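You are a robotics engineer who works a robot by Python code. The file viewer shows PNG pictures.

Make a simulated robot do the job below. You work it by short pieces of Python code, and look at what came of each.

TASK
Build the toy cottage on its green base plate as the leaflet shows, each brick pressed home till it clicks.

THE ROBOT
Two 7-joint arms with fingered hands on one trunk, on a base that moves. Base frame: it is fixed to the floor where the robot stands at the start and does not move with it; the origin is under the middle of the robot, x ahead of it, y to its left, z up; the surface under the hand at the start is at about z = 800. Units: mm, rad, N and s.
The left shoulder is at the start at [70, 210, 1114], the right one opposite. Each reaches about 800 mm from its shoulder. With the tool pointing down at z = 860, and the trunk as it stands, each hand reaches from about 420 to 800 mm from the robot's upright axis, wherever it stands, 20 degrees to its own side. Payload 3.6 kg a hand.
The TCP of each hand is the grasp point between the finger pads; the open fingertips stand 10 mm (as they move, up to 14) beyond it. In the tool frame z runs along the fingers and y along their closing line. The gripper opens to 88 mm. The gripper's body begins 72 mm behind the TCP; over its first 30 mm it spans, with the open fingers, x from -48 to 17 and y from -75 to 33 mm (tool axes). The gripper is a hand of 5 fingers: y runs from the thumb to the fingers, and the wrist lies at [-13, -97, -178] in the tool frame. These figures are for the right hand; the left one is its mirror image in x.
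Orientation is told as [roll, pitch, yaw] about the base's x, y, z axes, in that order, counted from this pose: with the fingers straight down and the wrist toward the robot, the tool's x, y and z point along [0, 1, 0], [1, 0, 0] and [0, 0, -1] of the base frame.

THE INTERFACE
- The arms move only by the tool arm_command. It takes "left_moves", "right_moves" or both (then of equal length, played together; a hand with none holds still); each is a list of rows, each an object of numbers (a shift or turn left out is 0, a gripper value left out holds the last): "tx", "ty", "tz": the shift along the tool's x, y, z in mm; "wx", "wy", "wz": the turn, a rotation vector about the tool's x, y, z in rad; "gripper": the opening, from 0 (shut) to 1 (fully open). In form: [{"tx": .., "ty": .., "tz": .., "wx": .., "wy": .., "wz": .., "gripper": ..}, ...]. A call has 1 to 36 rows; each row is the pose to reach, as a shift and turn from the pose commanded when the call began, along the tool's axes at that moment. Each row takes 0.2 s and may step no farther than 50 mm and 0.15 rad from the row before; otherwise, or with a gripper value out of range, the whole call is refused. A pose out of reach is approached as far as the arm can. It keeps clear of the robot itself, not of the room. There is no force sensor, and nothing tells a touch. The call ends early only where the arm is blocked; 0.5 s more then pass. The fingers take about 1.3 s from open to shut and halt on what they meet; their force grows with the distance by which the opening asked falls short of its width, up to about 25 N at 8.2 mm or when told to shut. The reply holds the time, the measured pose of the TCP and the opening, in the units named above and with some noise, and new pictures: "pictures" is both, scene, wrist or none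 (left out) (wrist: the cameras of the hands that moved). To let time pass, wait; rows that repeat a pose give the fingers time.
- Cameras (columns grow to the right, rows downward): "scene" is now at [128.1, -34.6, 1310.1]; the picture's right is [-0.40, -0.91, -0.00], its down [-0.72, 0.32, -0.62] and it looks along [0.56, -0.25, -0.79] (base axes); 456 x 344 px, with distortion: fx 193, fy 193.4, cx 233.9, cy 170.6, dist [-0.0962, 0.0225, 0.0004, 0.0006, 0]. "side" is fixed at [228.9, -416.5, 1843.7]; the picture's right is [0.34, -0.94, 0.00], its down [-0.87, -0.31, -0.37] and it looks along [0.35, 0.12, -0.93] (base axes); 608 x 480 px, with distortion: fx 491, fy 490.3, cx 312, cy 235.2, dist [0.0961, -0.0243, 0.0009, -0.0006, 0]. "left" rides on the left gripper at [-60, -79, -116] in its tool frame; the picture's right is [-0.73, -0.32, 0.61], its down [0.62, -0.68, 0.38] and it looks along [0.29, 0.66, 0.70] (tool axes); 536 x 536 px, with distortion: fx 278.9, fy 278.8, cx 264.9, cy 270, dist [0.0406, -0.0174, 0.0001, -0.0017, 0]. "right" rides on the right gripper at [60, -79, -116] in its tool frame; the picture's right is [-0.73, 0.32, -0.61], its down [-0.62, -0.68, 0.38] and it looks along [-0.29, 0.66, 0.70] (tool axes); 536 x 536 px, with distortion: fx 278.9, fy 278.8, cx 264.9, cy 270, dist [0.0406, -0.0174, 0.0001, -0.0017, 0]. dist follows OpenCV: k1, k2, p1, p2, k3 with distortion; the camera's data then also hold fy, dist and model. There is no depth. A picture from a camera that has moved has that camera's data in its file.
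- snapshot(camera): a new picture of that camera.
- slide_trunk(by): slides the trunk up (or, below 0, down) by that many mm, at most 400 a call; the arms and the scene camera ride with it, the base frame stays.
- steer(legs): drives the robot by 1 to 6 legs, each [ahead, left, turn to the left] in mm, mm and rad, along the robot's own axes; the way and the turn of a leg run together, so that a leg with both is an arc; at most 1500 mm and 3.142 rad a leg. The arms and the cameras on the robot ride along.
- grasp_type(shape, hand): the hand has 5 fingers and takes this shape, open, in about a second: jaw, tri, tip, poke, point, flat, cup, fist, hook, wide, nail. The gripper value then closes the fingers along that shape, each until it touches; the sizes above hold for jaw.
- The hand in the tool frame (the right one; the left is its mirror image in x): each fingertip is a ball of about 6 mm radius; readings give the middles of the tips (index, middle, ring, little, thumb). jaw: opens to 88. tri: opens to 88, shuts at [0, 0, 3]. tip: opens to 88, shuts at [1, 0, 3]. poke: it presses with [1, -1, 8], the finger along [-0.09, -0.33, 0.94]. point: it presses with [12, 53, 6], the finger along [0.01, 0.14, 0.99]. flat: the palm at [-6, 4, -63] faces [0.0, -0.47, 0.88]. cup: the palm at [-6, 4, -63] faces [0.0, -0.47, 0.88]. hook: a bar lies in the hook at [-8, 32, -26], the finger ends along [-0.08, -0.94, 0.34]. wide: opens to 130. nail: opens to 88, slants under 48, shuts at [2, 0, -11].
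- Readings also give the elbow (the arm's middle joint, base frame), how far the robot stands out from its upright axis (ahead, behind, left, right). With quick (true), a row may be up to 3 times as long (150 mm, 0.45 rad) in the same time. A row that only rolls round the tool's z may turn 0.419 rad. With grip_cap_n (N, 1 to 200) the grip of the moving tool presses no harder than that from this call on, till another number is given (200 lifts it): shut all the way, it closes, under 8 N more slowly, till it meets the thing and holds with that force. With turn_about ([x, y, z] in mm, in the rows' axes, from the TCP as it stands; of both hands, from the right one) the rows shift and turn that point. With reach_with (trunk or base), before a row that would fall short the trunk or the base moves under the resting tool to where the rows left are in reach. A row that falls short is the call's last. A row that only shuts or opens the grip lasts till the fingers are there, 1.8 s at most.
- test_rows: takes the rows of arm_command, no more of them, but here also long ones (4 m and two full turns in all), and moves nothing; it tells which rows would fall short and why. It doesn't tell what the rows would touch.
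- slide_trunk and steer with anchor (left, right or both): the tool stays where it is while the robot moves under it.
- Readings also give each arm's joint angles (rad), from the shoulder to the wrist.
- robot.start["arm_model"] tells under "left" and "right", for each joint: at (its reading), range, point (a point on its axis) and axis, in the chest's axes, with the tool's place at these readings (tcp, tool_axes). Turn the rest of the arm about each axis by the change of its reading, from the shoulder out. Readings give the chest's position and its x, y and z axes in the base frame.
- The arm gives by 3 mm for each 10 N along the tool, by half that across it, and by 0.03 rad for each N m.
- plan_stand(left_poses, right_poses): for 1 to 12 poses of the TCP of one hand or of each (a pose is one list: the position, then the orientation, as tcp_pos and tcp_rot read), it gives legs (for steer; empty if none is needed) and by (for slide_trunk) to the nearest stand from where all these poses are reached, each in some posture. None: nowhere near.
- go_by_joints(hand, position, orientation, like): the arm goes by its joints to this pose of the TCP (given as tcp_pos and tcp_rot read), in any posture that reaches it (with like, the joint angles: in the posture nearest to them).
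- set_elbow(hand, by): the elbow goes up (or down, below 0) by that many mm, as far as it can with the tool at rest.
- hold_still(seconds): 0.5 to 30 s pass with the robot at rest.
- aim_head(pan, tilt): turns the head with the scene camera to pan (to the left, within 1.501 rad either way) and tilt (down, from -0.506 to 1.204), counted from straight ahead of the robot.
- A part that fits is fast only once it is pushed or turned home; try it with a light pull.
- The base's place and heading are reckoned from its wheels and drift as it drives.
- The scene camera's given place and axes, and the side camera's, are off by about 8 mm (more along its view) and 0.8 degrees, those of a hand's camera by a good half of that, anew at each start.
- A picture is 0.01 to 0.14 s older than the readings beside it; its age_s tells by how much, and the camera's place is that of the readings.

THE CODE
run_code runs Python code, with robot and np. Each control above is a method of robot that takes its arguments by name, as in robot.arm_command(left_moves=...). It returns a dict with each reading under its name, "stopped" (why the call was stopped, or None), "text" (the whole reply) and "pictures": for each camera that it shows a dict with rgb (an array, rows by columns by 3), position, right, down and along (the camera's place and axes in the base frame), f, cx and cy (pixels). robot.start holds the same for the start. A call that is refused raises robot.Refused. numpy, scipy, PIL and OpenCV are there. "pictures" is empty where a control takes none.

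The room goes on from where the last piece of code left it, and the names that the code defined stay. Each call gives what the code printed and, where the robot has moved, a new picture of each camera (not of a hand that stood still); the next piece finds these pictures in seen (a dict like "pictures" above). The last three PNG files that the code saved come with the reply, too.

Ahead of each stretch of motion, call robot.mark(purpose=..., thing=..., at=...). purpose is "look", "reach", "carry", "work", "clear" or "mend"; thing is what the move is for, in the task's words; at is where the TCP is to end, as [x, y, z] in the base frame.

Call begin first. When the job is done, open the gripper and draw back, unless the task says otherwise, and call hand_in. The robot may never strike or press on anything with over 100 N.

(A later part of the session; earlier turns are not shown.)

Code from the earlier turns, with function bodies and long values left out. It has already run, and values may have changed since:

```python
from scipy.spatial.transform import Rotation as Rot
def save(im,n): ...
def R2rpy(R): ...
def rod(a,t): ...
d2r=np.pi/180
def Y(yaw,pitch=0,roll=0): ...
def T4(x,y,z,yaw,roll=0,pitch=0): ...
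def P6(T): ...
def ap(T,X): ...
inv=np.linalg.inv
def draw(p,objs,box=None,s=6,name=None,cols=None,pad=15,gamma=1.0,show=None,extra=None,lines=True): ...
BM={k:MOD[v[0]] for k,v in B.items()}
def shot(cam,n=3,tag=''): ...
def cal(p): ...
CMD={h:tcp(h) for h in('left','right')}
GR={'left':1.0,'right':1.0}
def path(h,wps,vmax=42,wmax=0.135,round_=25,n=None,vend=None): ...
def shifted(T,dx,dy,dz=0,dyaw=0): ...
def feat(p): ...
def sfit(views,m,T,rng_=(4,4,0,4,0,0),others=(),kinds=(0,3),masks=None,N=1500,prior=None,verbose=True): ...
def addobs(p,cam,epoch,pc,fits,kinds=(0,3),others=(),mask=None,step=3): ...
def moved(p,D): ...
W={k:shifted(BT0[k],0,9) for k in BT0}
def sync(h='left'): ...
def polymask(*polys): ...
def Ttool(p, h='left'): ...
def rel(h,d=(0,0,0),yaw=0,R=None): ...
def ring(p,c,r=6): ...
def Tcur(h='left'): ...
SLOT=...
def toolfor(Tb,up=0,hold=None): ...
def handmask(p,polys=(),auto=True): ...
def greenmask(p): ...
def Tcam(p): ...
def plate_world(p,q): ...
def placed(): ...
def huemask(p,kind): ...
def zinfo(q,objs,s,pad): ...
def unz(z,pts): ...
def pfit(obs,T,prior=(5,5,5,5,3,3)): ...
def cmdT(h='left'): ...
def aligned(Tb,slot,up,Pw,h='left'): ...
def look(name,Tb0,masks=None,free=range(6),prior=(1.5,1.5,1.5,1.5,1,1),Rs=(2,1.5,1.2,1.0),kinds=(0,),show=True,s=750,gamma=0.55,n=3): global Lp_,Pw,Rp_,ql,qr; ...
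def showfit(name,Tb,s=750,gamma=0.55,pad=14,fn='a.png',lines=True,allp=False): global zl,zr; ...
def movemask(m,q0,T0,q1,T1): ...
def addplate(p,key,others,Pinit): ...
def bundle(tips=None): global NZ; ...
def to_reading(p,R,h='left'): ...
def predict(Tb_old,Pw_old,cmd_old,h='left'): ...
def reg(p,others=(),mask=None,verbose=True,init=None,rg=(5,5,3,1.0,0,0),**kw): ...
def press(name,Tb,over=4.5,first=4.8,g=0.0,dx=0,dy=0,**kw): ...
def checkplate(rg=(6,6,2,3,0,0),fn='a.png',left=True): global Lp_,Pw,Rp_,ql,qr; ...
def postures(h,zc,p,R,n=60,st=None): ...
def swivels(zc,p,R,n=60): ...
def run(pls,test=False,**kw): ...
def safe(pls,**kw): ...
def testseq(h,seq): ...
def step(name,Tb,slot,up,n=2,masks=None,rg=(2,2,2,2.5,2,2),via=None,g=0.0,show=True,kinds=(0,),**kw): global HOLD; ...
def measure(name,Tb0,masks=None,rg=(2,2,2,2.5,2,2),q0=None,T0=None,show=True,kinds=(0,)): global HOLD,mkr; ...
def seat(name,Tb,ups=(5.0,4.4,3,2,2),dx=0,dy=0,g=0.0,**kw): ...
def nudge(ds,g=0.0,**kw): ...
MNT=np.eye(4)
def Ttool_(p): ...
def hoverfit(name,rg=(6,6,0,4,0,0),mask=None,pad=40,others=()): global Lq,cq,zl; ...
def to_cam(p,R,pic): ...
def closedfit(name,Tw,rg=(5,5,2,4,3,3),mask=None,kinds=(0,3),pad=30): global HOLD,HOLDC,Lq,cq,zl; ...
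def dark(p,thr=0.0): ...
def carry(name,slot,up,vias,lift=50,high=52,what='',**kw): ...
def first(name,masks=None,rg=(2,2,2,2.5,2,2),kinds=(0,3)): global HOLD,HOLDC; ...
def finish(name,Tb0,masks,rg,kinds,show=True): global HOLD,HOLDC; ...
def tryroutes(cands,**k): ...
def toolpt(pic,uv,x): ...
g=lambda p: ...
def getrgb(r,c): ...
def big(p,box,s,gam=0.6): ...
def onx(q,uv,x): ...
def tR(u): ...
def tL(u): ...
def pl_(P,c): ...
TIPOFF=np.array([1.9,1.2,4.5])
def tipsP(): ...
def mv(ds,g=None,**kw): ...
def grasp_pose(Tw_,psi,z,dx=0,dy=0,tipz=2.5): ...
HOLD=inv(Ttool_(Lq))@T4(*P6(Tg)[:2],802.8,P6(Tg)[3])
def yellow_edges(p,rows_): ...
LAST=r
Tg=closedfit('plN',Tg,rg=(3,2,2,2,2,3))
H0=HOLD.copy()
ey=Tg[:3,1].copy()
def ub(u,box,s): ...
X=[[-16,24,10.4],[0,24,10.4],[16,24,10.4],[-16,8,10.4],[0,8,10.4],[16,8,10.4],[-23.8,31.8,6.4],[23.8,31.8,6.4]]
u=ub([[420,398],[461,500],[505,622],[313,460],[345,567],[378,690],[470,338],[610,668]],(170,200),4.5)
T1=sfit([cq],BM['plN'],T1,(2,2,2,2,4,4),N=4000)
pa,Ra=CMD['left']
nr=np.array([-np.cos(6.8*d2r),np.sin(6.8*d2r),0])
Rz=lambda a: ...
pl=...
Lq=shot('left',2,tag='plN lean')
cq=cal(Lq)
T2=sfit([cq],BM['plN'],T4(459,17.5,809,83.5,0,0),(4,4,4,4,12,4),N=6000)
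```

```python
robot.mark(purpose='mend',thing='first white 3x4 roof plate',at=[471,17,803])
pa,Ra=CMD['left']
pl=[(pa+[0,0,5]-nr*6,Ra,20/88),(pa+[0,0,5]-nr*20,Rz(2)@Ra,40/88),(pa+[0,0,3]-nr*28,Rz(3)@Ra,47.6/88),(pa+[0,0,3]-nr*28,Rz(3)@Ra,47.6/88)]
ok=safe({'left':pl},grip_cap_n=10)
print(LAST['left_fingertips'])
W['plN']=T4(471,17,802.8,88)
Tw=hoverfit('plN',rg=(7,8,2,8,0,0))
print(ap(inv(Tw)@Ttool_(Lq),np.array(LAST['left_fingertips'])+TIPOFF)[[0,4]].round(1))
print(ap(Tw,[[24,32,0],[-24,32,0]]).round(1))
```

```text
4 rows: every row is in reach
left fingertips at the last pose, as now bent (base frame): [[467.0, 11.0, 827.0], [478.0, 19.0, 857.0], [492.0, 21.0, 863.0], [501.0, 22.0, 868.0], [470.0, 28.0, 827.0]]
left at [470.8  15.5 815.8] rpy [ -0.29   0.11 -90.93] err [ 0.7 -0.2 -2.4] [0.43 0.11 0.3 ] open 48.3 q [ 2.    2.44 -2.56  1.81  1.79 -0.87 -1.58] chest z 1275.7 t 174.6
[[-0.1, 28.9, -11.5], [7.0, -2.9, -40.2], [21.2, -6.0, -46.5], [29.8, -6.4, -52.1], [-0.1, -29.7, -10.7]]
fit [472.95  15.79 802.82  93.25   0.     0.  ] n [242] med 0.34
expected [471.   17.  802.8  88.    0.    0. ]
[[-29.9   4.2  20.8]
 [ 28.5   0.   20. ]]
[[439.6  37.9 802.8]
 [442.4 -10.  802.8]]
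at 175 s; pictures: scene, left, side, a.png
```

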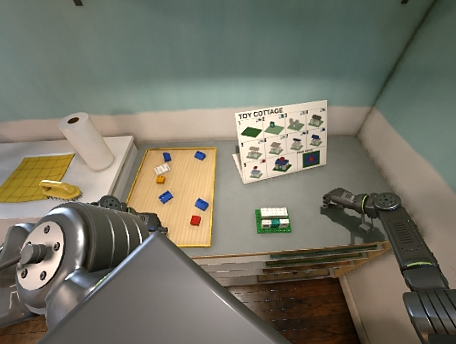

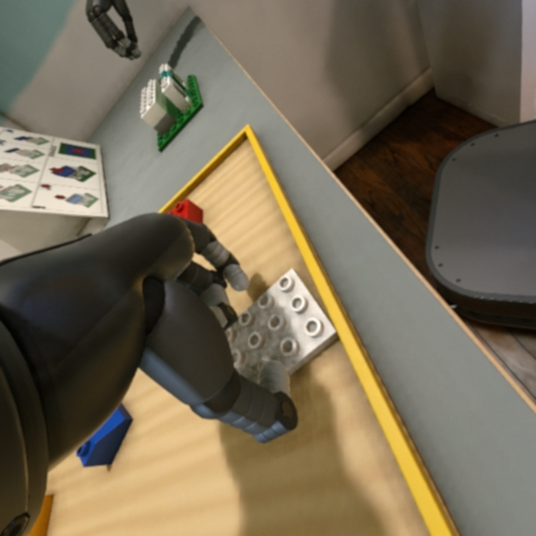

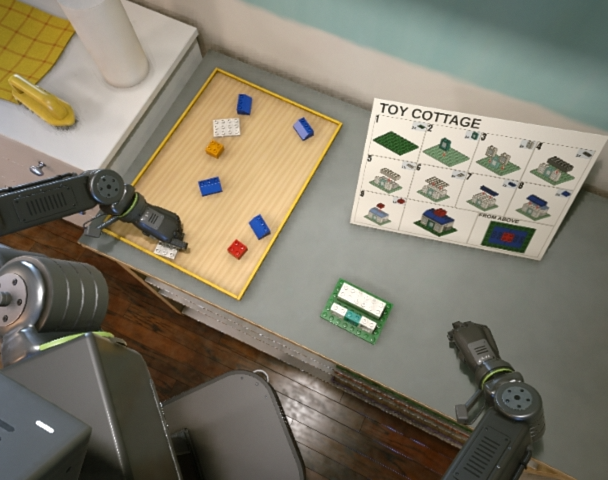

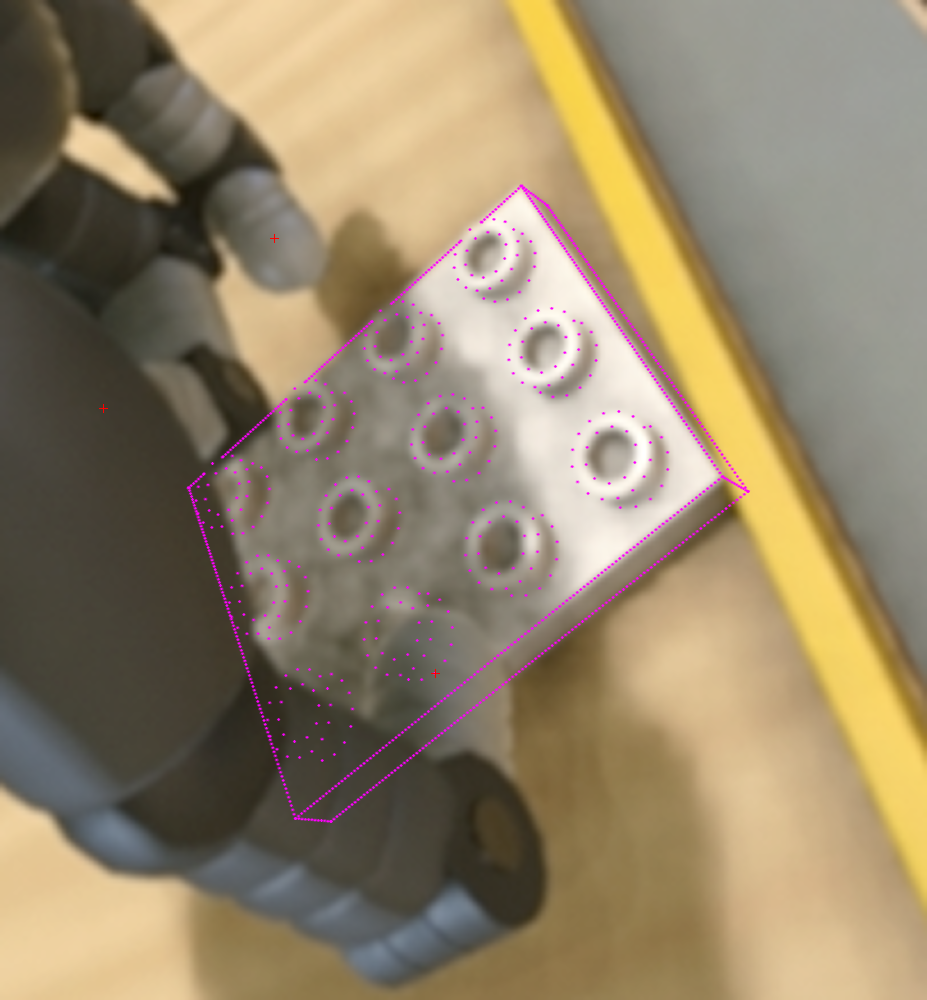

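```python
Tp=Tw.copy(); g_=GR['left']
pg,Rg=grasp_pose(Tp,P6(Tp)[3]-180,4.6,tipz=-10.9,dy=0.3); p1,R1=to_cam(pg,Rg,Lq); print(p1.round(1))
pl=[(p1+[0,0,13],R1,g_),(p1+[0,0,9.5],R1,g_),(p1+[0,0,6],R1,g_),(p1+[0,0,2.5],R1,g_),(p1,R1,g_),(p1+[0,0,-0.8],R1,g_),(p1+[0,0,-0.8],R1,0.0)]
ok=safe({'left':pl},grip_cap_n=4)
print(LAST['left_fingertips'])
Tg=closedfit('plN',Tp,rg=(3,2,2,2,2,3)); H0=HOLD.copy()
print(ap(inv(HOLD),np.array(LAST['left_fingertips'])+TIPOFF)[[0,4]].round(1))
```

```text
[471.8  16.7 802.5]
7 rows: every row is in reach
left fingertips at the last pose, as now bent (base frame): [[474.0, -12.0, 811.0], [480.0, 20.0, 840.0], [493.0, 24.0, 847.0], [502.0, 25.0, 852.0], [471.0, 47.0, 811.0]]
left at [472.4  17.7 802. ] rpy [  0.29   0.   -86.97] err [0.6 1.  0.3] [ 0.39 -0.13  0.15] open 43.9 q [ 2.1   2.54 -2.56  1.77  1.7  -0.91 -1.55] chest z 1275.6 t 176.9
[[-0.1, 28.9, -11.5], [7.2, -2.9, -41.8], [20.3, -5.7, -48.6], [29.8, -7.2, -54.1], [0.1, -27.4, -10.9]]
fit [474.29  14.55 802.07  92.96   0.07  -0.07] n [220] med 0.29
tips in brick frame [[-26.7, 1.7, 10.7], [5.0, -5.4, 41.0], [7.8, -18.5, 47.9], [9.3, -28.0, 53.5], [29.6, 1.5, 10.1]]
[[-27.9  -0.3   6.2]
 [ 28.4  -0.4   5.6]]
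at 177 s; pictures: scene, left, side, a.png
```

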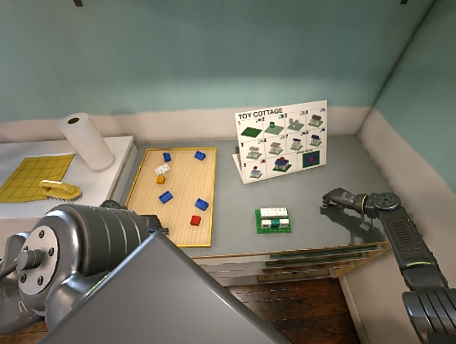

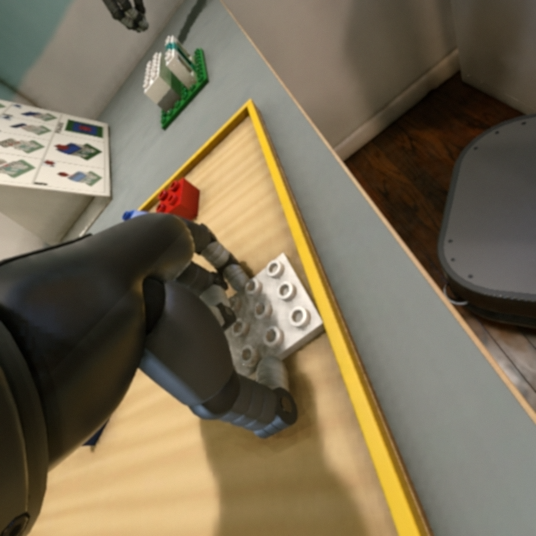

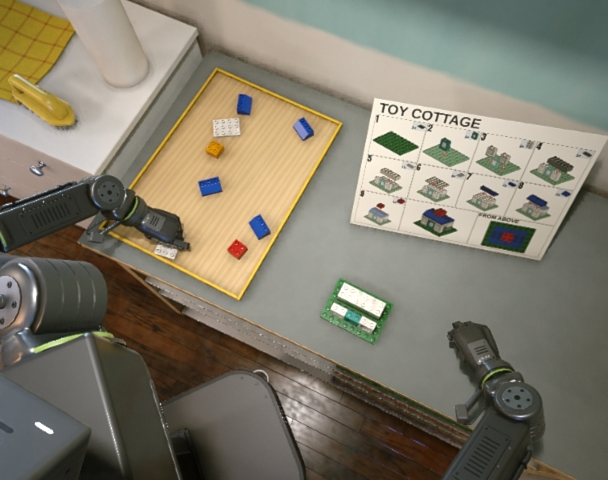

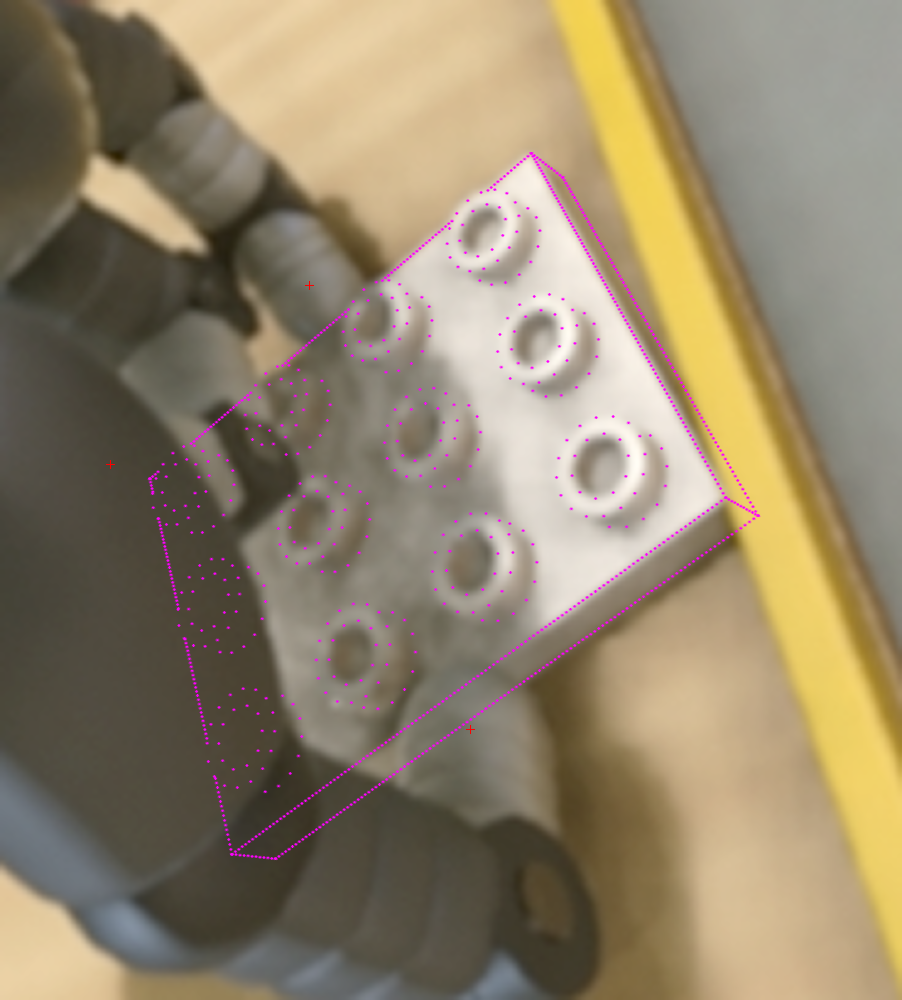

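```python
robot.mark(purpose='carry',thing='first white 3x4 roof plate',at=[478,-396,845])
pa,Ra=CMD['left']
pl=[(pa+[0,0,3]-nr*2.5,Ra,0.0),(pa+[0,0,10]-nr*3,Ra,0.0),(pa+[0,0,18]-nr*3,Ra,0.0),(pa+[0,0,24]-nr*3,Ra,0.0)]
ok=safe({'left':pl})
print(LAST['left_fingertips'])
Lq=shot('left',1,tag='plN lifted'); cq=cal(Lq); save(big(Lq,(170,200,400,440),4.5,0.8),'b.png')
T1=sfit([cq],BM['plN'],shifted(Tcur()@H0,0,0,-2),(3,3,4,3,8,6),N=5000); print(P6(inv(H0)@inv(Ttool_(Lq))@T1).round(2))
print(ap(inv(T1)@Ttool_(Lq),np.array(LAST['left_fingertips'])+TIPOFF)[[0,4]].round(1))
draw(cq,[(BM['plN'],T1)],s=1000,name='a.png',gamma=0.7,pad=30);
```

```text
4 rows: every row is in reach
left fingertips at the last pose, as now bent (base frame): [[477.0, -13.0, 835.0], [482.0, 20.0, 866.0], [496.0, 23.0, 873.0], [505.0, 25.0, 878.0], [474.0, 44.0, 835.0]]
left at [475.2  17.6 823.6] rpy [  0.29   0.06 -86.97] err [ 0.5  1.3 -2.1] [ 0.45 -0.12  0.15] open 42.1 q [ 2.    2.48 -2.53  1.83  1.76 -0.85 -1.52] chest z 1277.9 t 178.3
[[-1.0, 26.8, -10.2], [7.2, -1.8, -46.5], [21.0, -5.6, -51.8], [30.5, -5.6, -57.6], [0.1, -26.8, -11.2]]
fit [475.03  16.58 820.92  93.52  -9.14   0.2 ] n [240] med 0.34
[ 1.39  0.1  -4.05  0.64 -9.35  0.24]
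[[-27.3  -0.6   8.8]
 [ 26.3  -2.5   9.8]]
at 178 s; pictures: scene, left, side, b.png, a.png
```

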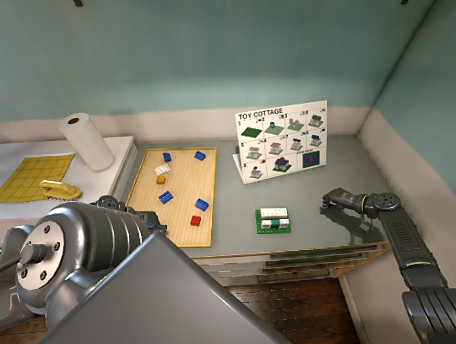

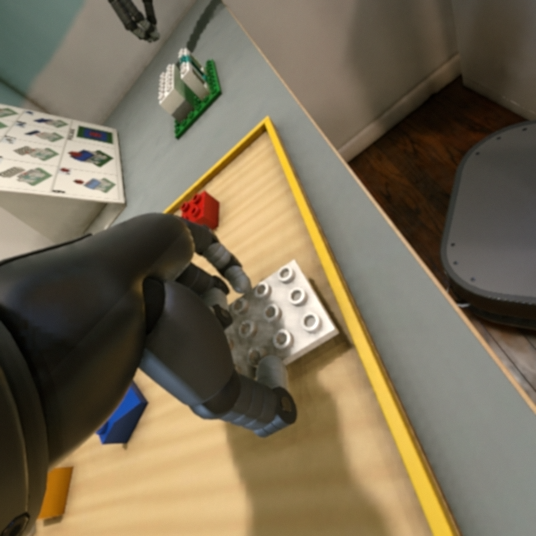

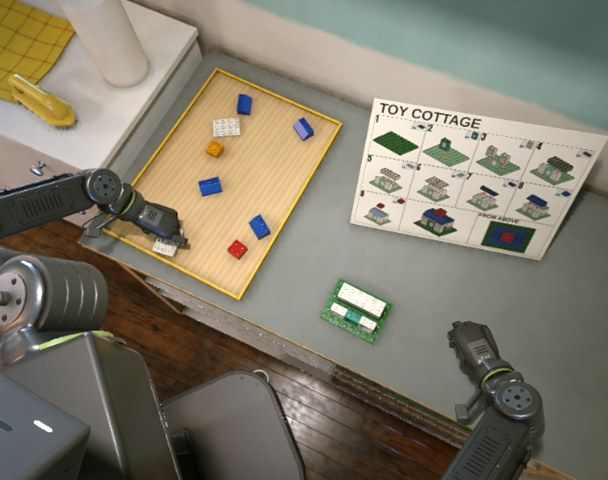

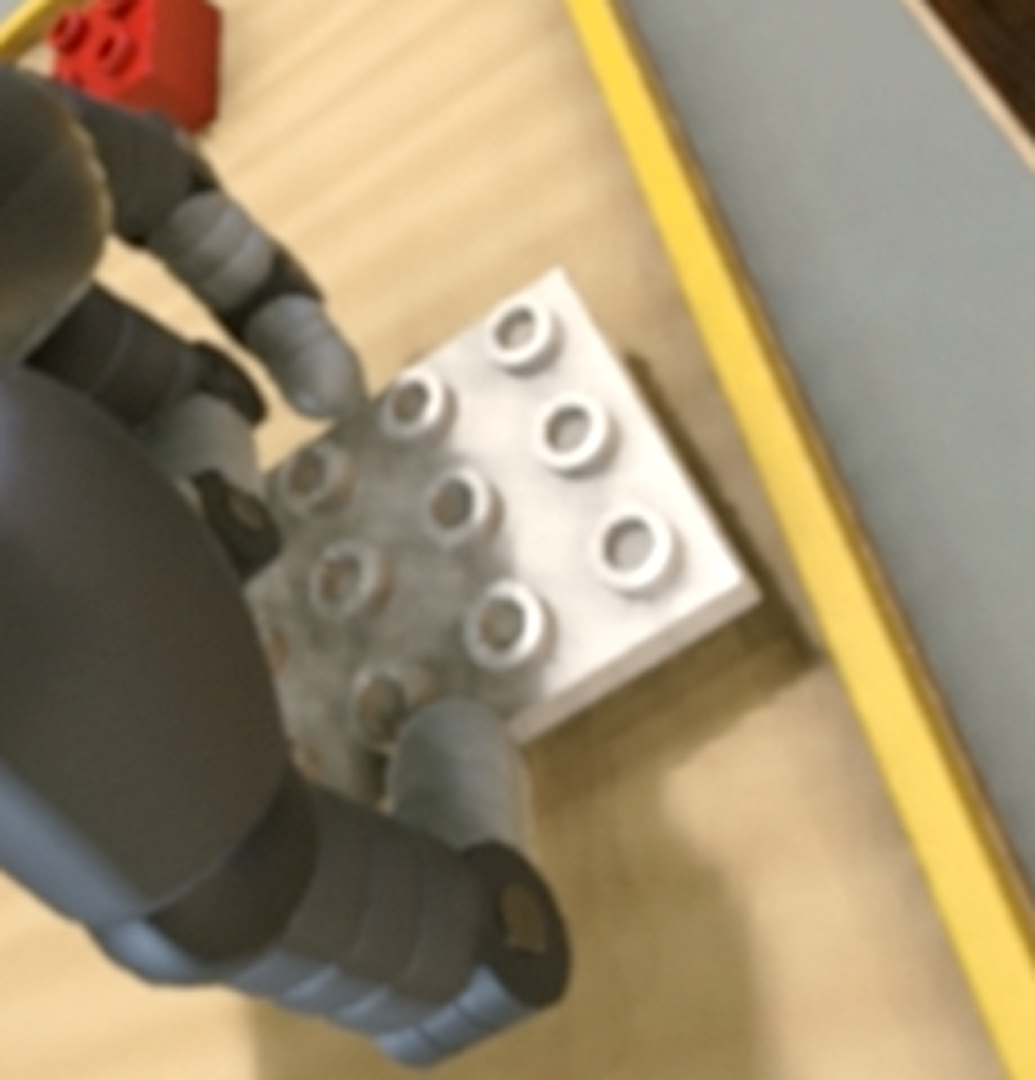

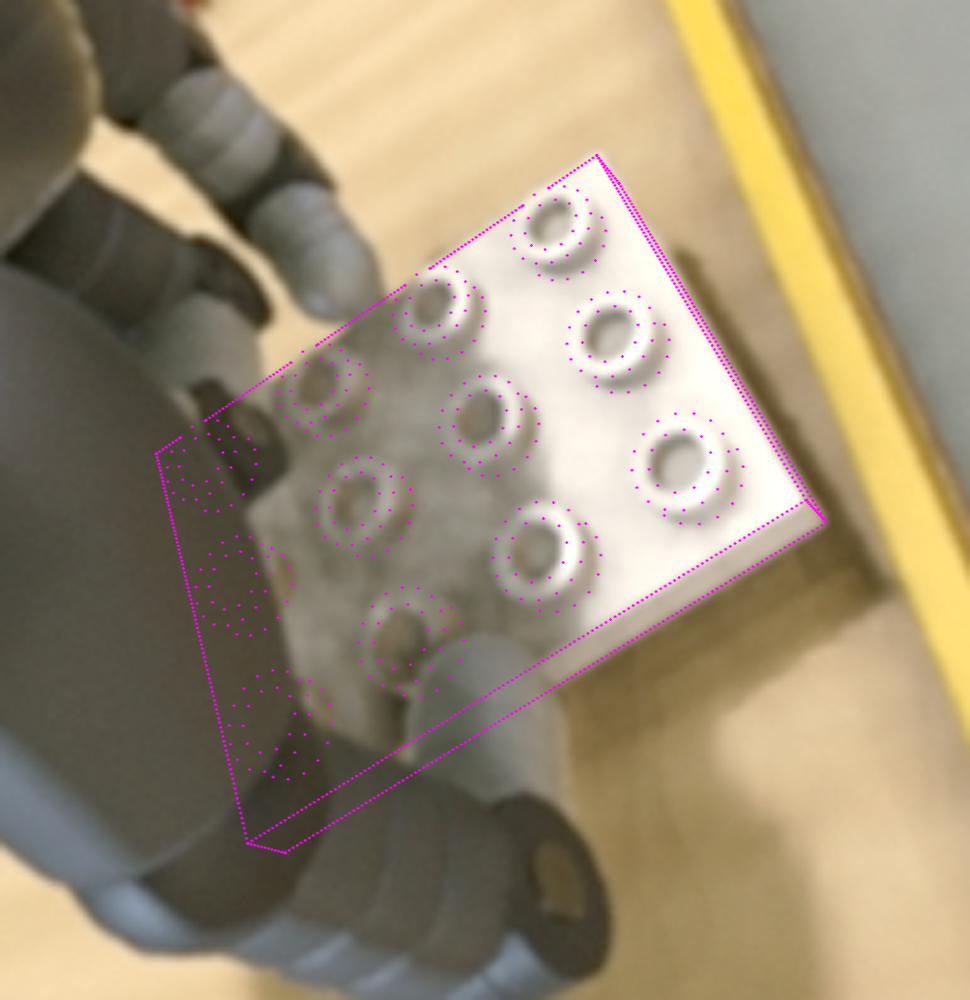

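```python
HOLD=inv(Ttool_(Lq))@T1; HOLDC=inv(MNT)@HOLD; H1=HOLD.copy()
pt_,Rt=toolfor(W['base']@SLOT['plN'],4); print(pt_.round(1),(R2rpy(Rt)/d2r).round(1))
pa,Ra=CMD['left']
pm,Rm=toolfor(T4(478,-175,836,87),0)
c1=[(pa+[0,-30,16],Ra),(pm,Rm)]
c2=[(pt_+[0,70,16],Rt),(pt_+[0,0,12],Rt),(pt_,Rt)]
tryroutes([c1+c2])
ok=safe({'left':path('left',c1,vmax=40)})
print(LAST['left_fingertips'])
Lq=shot('left',1,tag='plN mid'); cq=cal(Lq)
T1=sfit([cq],BM['plN'],Ttool_(Lq)@H1,(3,3,3,3,8,6),N=5000); print(P6(inv(H1)@inv(Ttool_(Lq))@T1).round(2))
print(ap(inv(T1)@Ttool_(Lq),np.array(LAST['left_fingertips'])+TIPOFF)[[0,4]].round(1))
draw(cq,[(BM['plN'],T1)],s=1000,name='a.png',gamma=0.7,pad=30);
```

```text
[ 478.5 -395.6  848.5] [ -9.    0.2 -97.7]
0 12 left hand would fall short: row 3, 4, 5, 6, 7, 8, 9, 10, 11, 12 (row 3: joint 2, 3 at its end (1 is at the shoulder); short by 25.0 mm and 0.035 rad; another posture of the arm reaches the last pose; with reach_with the robot look
7 rows: left hand would fall short: row 3, 4, 5, 6, 7 (row 3: joint 2, 3 at its end (1 is at the shoulder); short by 11.0 mm and 0.017 rad; another posture of the arm reaches the last pose; with reach_with the robot looks for a place from which the rows are in reach)
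left fingertips at the last pose, as now bent (base frame): [[478.0, -201.0, 848.0], [493.0, -173.0, 881.0], [508.0, -171.0, 885.0], [518.0, -171.0, 889.0], [482.0, -148.0, 848.0]]
[[-1.0, 26.8, -10.2], [7.2, -1.8, -46.5], [21.0, -5.6, -51.8], [30.5, -5.6, -57.6], [0.1, -26.8, -11.2]]
fit [475.04  16.43 820.63  93.44  -8.87   0.33] n [246] med 0.39
[-0.14  0.04 -0.29 -0.06  0.28  0.15]
[[-27.1  -0.6   9.1]
 [ 26.4  -2.4  10.2]]
at 178 s; pictures: scene, side, a.png
```

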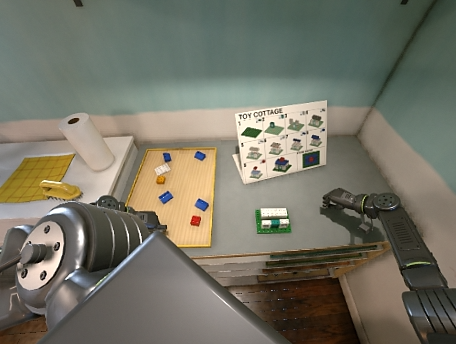

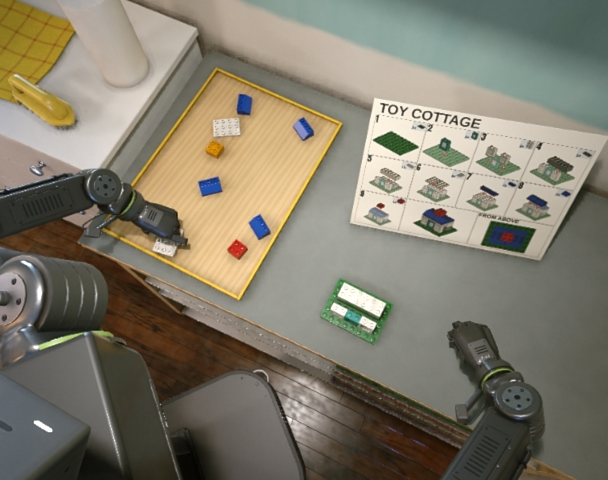

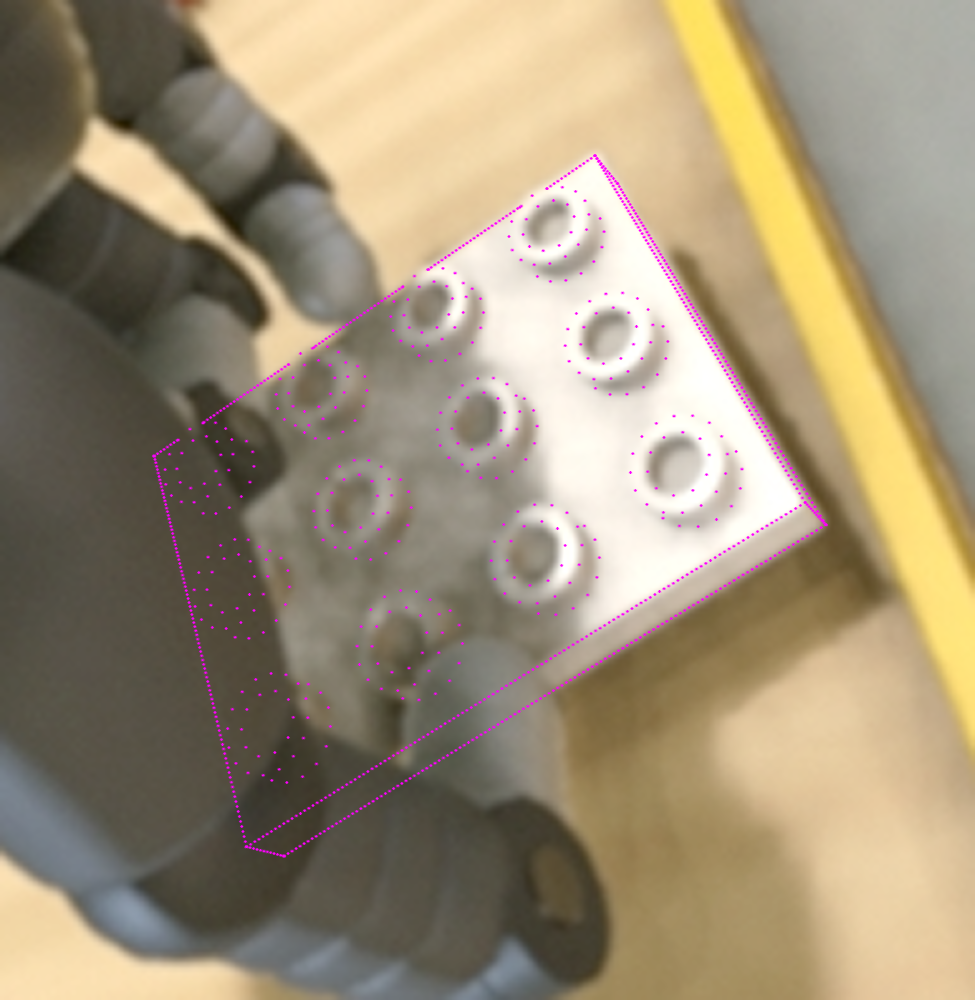

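```python
robot.mark(purpose='mend',thing='first white 3x4 roof plate',at=[461,19,806])
pa,Ra=CMD['left']
pl=[(pa+nr*9+[0,0,0.5],Rz(-6)@Ra,0.0),(pa+nr*14+[0,0,-2],Rz(-10.2)@Ra,0.0),(pa+nr*14+[0,0,-9],Rz(-10.2)@Ra,0.0),(pa+nr*14+[0,0,-14],Rz(-10.2)@Ra,0.0),(pa+nr*14+[0,0,-14],Rz(-10.2)@Ra,47.6/88)]
ok=safe({'left':pl})
print(LAST['left_fingertips'])
Lq=shot('left',3,tag='plN lean'); cq=cal(Lq); save(big(Lq,(170,200,400,440),4.5,0.8),'b.png')
T2=sfit([cq],BM['plN'],T4(461,18,806.6,83.5,6.8,0),(5,4,3,4,7,3),N=6000)
print(ap(inv(T2)@Ttool_(Lq),np.array(LAST['left_fingertips'])+TIPOFF)[[0,4]].round(1))
print(ap(T2,[[24,32,0],[-24,32,0],[24,-32,0],[-24,-32,0]]).round(1))
draw(cq,[(BM['plN'],T2)],s=1000,name='a.png',gamma=0.7,pad=30);
```

```text
5 rows: every row is in reach
left fingertips at the last pose, as now bent (base frame): [[458.0, -9.0, 821.0], [469.0, 20.0, 856.0], [483.0, 20.0, 862.0], [493.0, 20.0, 867.0], [465.0, 45.0, 821.0]]
left at [460.8  17.8 811. ] rpy [  0.    -0.29 -97.  ] err [-0.  -0.2 -0.7] [0.11 0.13 0.32] open 47.3 q [ 2.05  2.48 -2.56  1.78  1.75 -0.98 -1.68] chest z 1276.6 t 180.4
[[0.6, 29.1, -10.7], [7.0, -3.0, -39.9], [21.4, -6.2, -47.2], [31.5, -6.4, -51.7], [0.3, -29.2, -10.6]]
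fit [461.44  16.56 807.05  81.91   7.66   0.01] n [264] med 0.3
[[-28.8  -1.5   9.5]
 [ 29.5  -0.3   8.9]]
[[433.4  44.8 811.3]
 [426.7  -2.7 811.3]
 [496.2  35.9 802.8]
 [489.5 -11.7 802.8]]
at 180 s; pictures: scene, left, side, b.png, a.png
```

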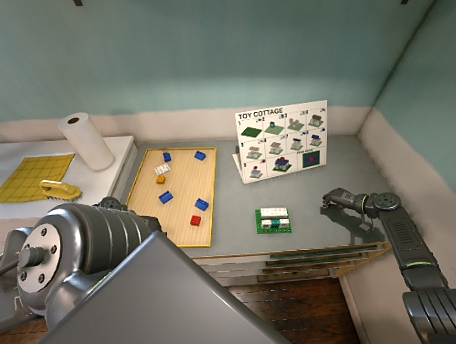

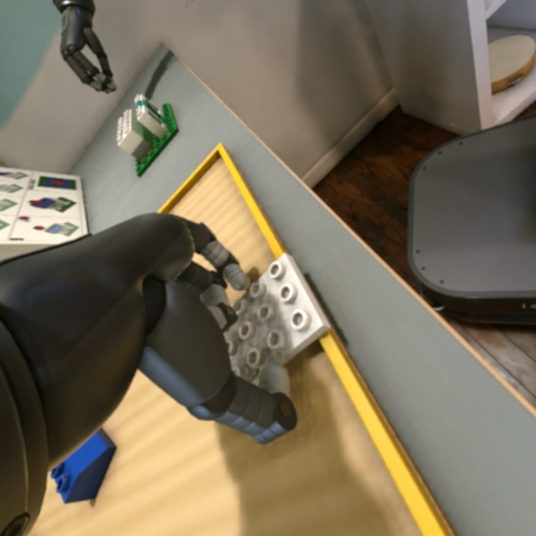

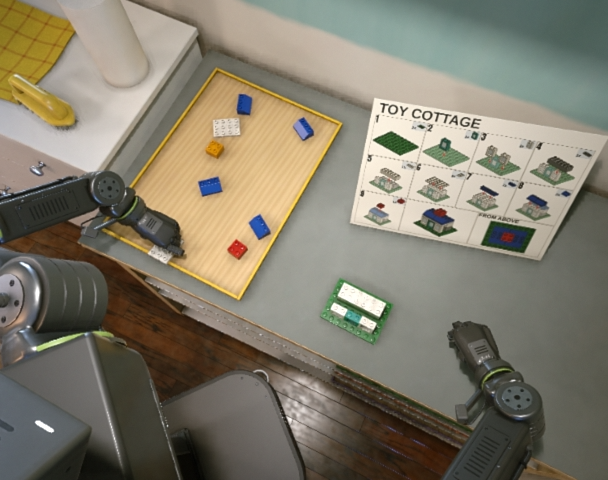

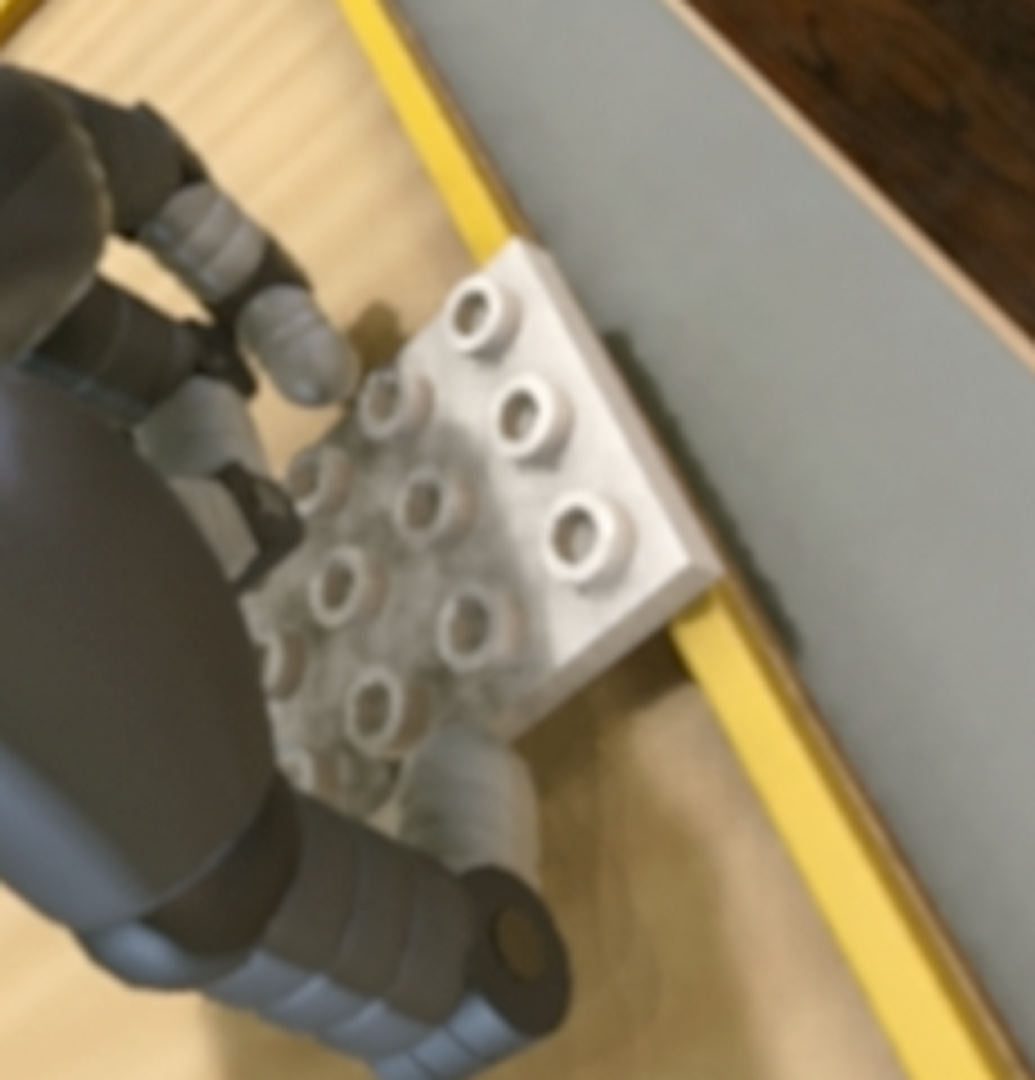

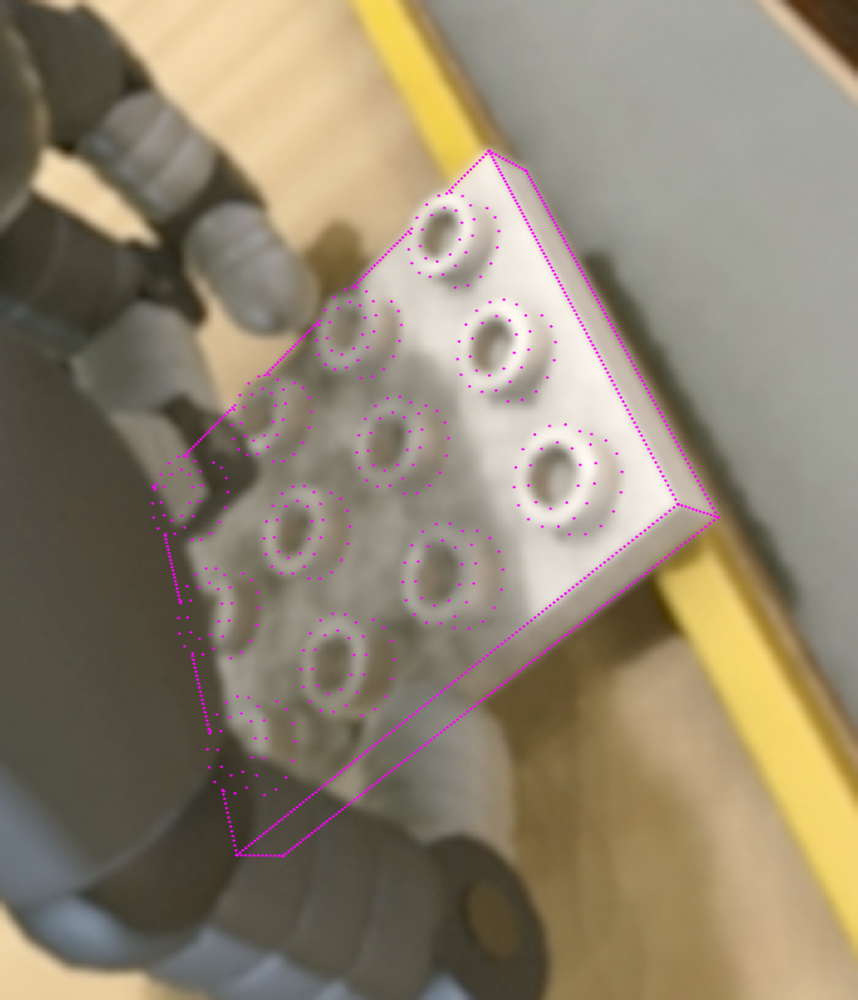

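```python
g_=GR['left']
Rg=T2[:3,:3]@Y(180); pg=ap(T2,[0,2,3.0])-Rg@(TIPOFF+[0.4,0,-10.8]); p1,R1=to_cam(pg,Rg,Lq); print(p1.round(1),(R2rpy(R1)/d2r).round(1),CMD['left'][0].round(1))
pa,Ra=CMD['left']
Rh=Rot.from_rotvec(0.5*Rot.from_matrix(R1@Ra.T).as_rotvec()).as_matrix()@Ra
pl=[(p1+[0,0,5],Rh,g_),(p1+[0,0,3],R1,g_),(p1,R1,g_),(p1,R1,g_),(p1,R1,0.0)]
ok=safe({'left':pl},grip_cap_n=5)
if ok:
    print(LAST['left_fingertips'])
    Tg=closedfit('plN',T2,rg=(3,3,2,2,3,3)); H0=HOLD.copy()
    print(ap(inv(HOLD),np.array(LAST['left_fingertips'])+TIPOFF)[[0,4]].round(1))
```

```text
[456.4  18.4 806.2] [ -7.6  -0.1 -98.3] [460.8  18.  811.7]
5 rows: every row is in reach
left fingertips at the last pose, as now bent (base frame): [[455.0, -11.0, 815.0], [470.0, 19.0, 843.0], [485.0, 20.0, 849.0], [496.0, 20.0, 852.0], [463.0, 48.0, 816.0]]
left at [458.1  19.7 804.6] rpy [ -7.62  -0.06 -98.15] err [ 1.7  1.3 -1.6] [0.06 0.01 0.2 ] open 43.3 q [ 2.17  2.5  -2.56  1.7   1.68 -1.17 -1.59] chest z 1276.9 t 182.3
[[-0.6, 27.9, -10.8], [6.6, -3.0, -42.0], [20.0, -6.1, -48.3], [29.9, -7.0, -53.7], [-1.2, -28.4, -11.0]]
fit [459.4   16.61 807.79  82.56   7.94  -0.14] n [227] med 0.18
tips in brick frame [[-26.4, 4.0, 7.4], [4.5, -3.4, 38.6], [7.4, -16.8, 45.0], [8.2, -26.6, 50.4], [29.9, 4.0, 7.6]]
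[[-27.6   2.1   2.9]
 [ 28.7   2.    3.1]]
at 182 s; pictures: scene, left, side, a.png
```

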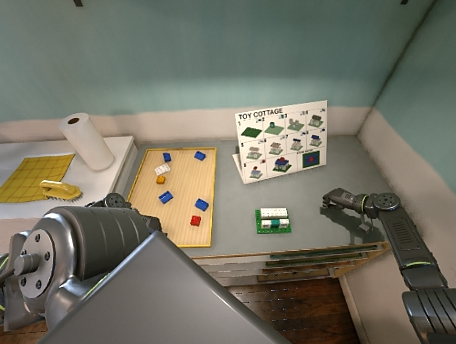

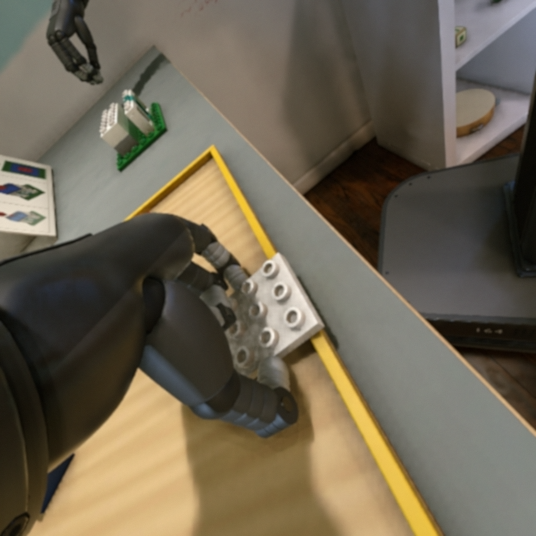

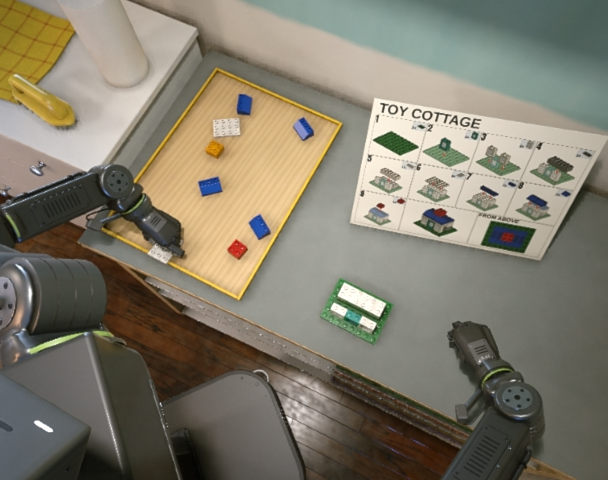

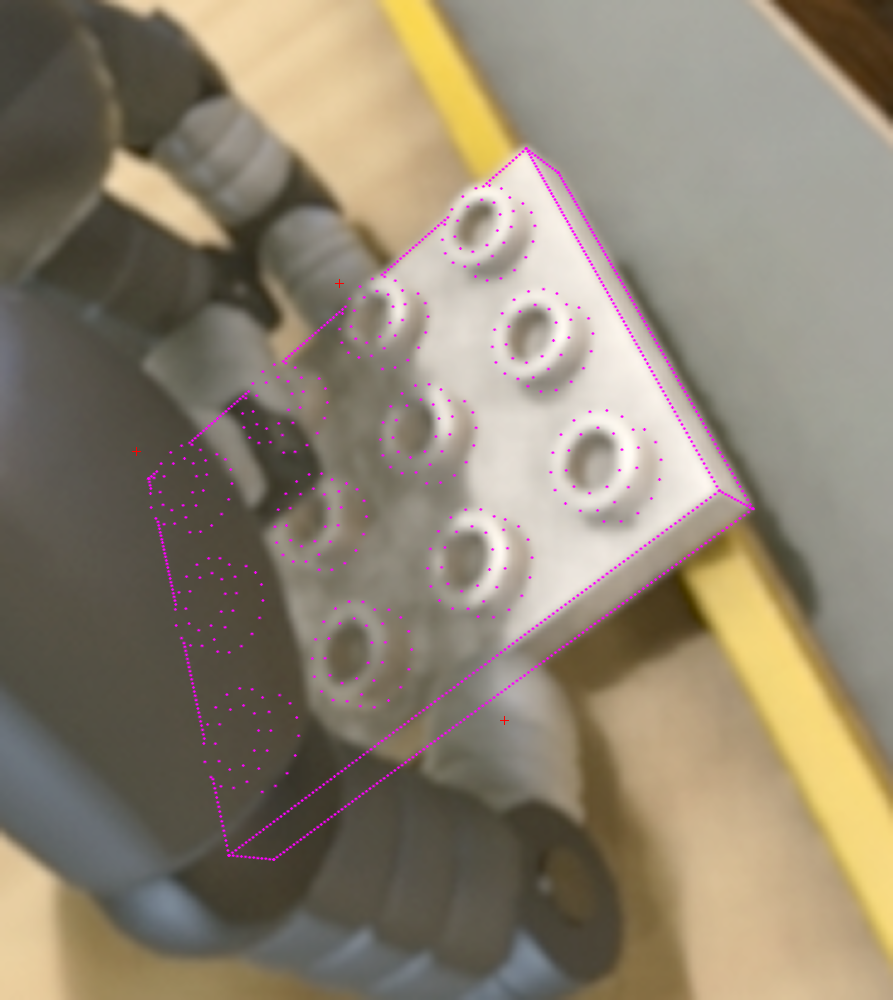

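```python
robot.mark(purpose='carry',thing='first white 3x4 roof plate',at=[478,-396,845])
pa,Ra=CMD['left']
ok=safe({'left':path('left',[(pa+[10,-3,36],Y(-97.5,0,-3))],n=3)})
print(LAST['left_fingertips'])
Lq=shot('left',1,tag='plN lifted'); cq=cal(Lq)
T1=sfit([cq],BM['plN'],Ttool_(Lq)@H0,(2,2,3,3,8,4),N=5000); print(P6(inv(H0)@inv(Ttool_(Lq))@T1).round(2))
print(ap(inv(T1)@Ttool_(Lq),np.array(LAST['left_fingertips'])+TIPOFF)[[0,4]].round(1))
draw(cq,[(BM['plN'],T1)],s=1000,name='a.png',gamma=0.7,pad=30)
HOLD=inv(Ttool_(Lq))@T1; HOLDC=inv(MNT)@HOLD; H1=HOLD.copy()
pt_,Rt=toolfor(W['base']@SLOT['plN'],13); print(pt_.round(1),(R2rpy(Rt)/d2r).round(1))
cands=[[(np.array([x,-80,z]),Y(-95)),(np.array([x,-220,z]),Y(-95)),(pt_+[0,25,14],Rt),(pt_,Rt)] for x,z in ((500,870),(520,870),(540,870),(500,885),(520,885))]
tryroutes(cands)
```

```text
3 rows: every row is in reach
left fingertips at the last pose, as now bent (base frame): [[464.0, -13.0, 851.0], [477.0, 17.0, 882.0], [490.0, 18.0, 889.0], [501.0, 18.0, 893.0], [471.0, 43.0, 852.0]]
left at [467.4  16.4 839.4] rpy [ -3.27   0.06 -97.35] err [ 1.   1.  -2.8] [0.09 0.26 0.15] open 43.1 q [ 2.03  2.45 -2.48  1.83  1.75 -1.06 -1.57] chest z 1277.1 t 183.4
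[[-1.2, 27.3, -11.1], [7.1, -2.4, -47.0], [21.3, -5.5, -53.3], [30.8, -6.5, -57.4], [-1.2, -28.4, -11.0]]
fit [469.21  14.02 843.99  82.97   3.87  -0.57] n [224] med 0.21
[-0.08  0.13 -0.11 -0.23  0.36 -0.42]
[[-26.9   2.5   3.5]
 [ 28.8   2.    3. ]]
[ 476.6 -394.6  850.8] [  0.7  -0.4 -97.4]
0 12 every row is in reach
1 12 every row is in reach
2 13 every row is in reach
3 12 every row is in reach
4 12 every row is in reach
at 183 s; pictures: scene, left, side, a.png
```

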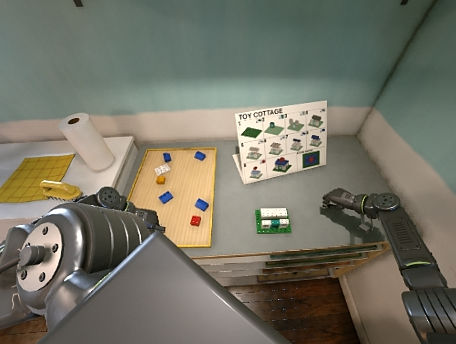

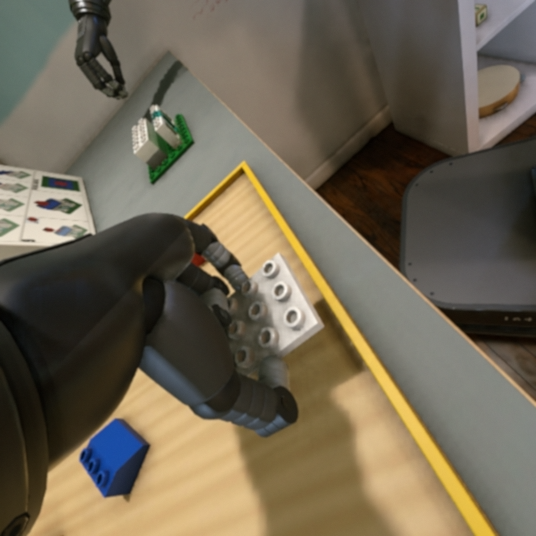

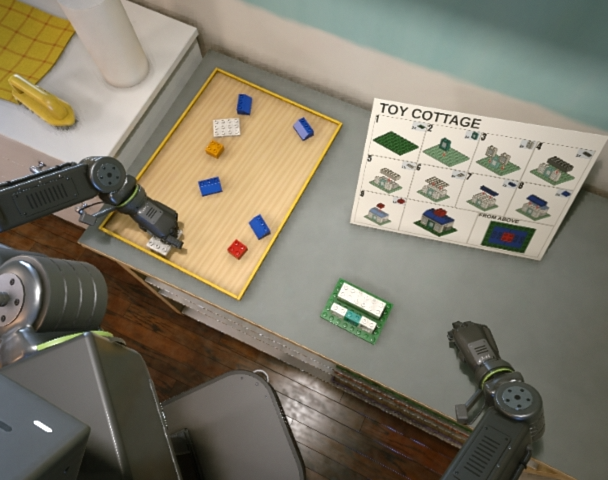

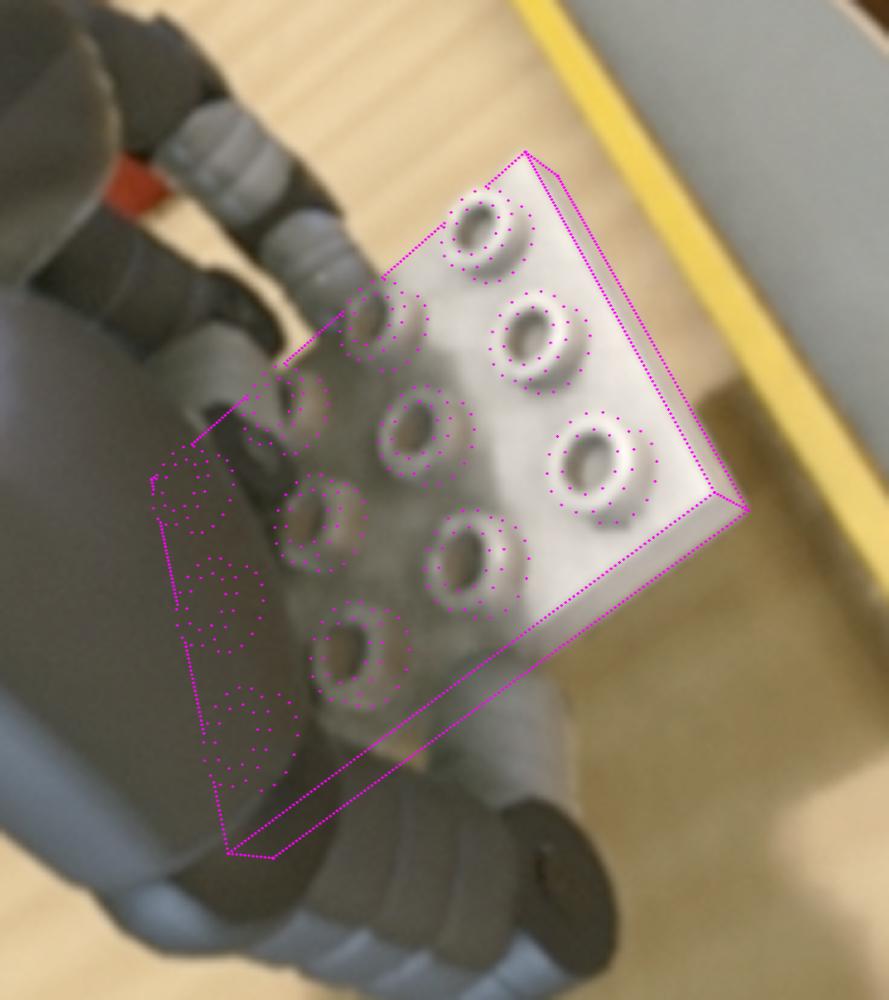

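```python
ok=safe({'left':path('left',cands[0])})
if ok:
    Tb=first('plN',rg=(2,2,2,2.5,4,2)); print(P6(Tb).round(2)); print(ap(inv(Tb),tipsP())[[0,4]].round(1))
```

```text
12 rows: every row is in reach
left fingertips at the last pose, as now bent (base frame): [[474.0, -422.0, 859.0], [485.0, -393.0, 895.0], [499.0, -392.0, 901.0], [509.0, -393.0, 906.0], [481.0, -367.0, 859.0]]
left at [ 478.  -394.4  848.6] rpy [  0.86  -0.17 -97.23] err [ 1.4  0.2 -2.2] [ 0.23 -0.18  0.19] open 42.9 q [ 0.9   0.94 -1.55  1.82  0.93 -0.53  0.14] chest z 1276.8 t 187.2
reg left [ 0.01 -0.02 -0.01  0.    0.   -0.  ] n 918 med 0.29
reg right [ 0.02 -0.01  0.    0.    0.    0.  ] n 1585 med 0.21
plate [ 475.99 -422.93  796.66  -96.94   -0.01    0.06] [ 475.66 -420.98  797.69  -97.05    0.21    0.1 ]
rigid [ -26.17    2.2    55.36 -179.83   -0.16   -0.19]
fit [-25.94   2.58  55.34 178.91   0.59  -0.26] n [227, 280] med 0.23
tips [[-1.2, 27.3, -11.1], [6.6, -2.3, -47.6], [0.3, -27.1, -10.8]] reg tilt [-0.01  0.06]
split 657
[-25.94   2.58  55.34 178.91   0.59  -0.26]
[[-26.7   2.3   3.5]
 [ 27.7   1.6   2.8]]
at 187 s; pictures: scene, left, side, a.png
```

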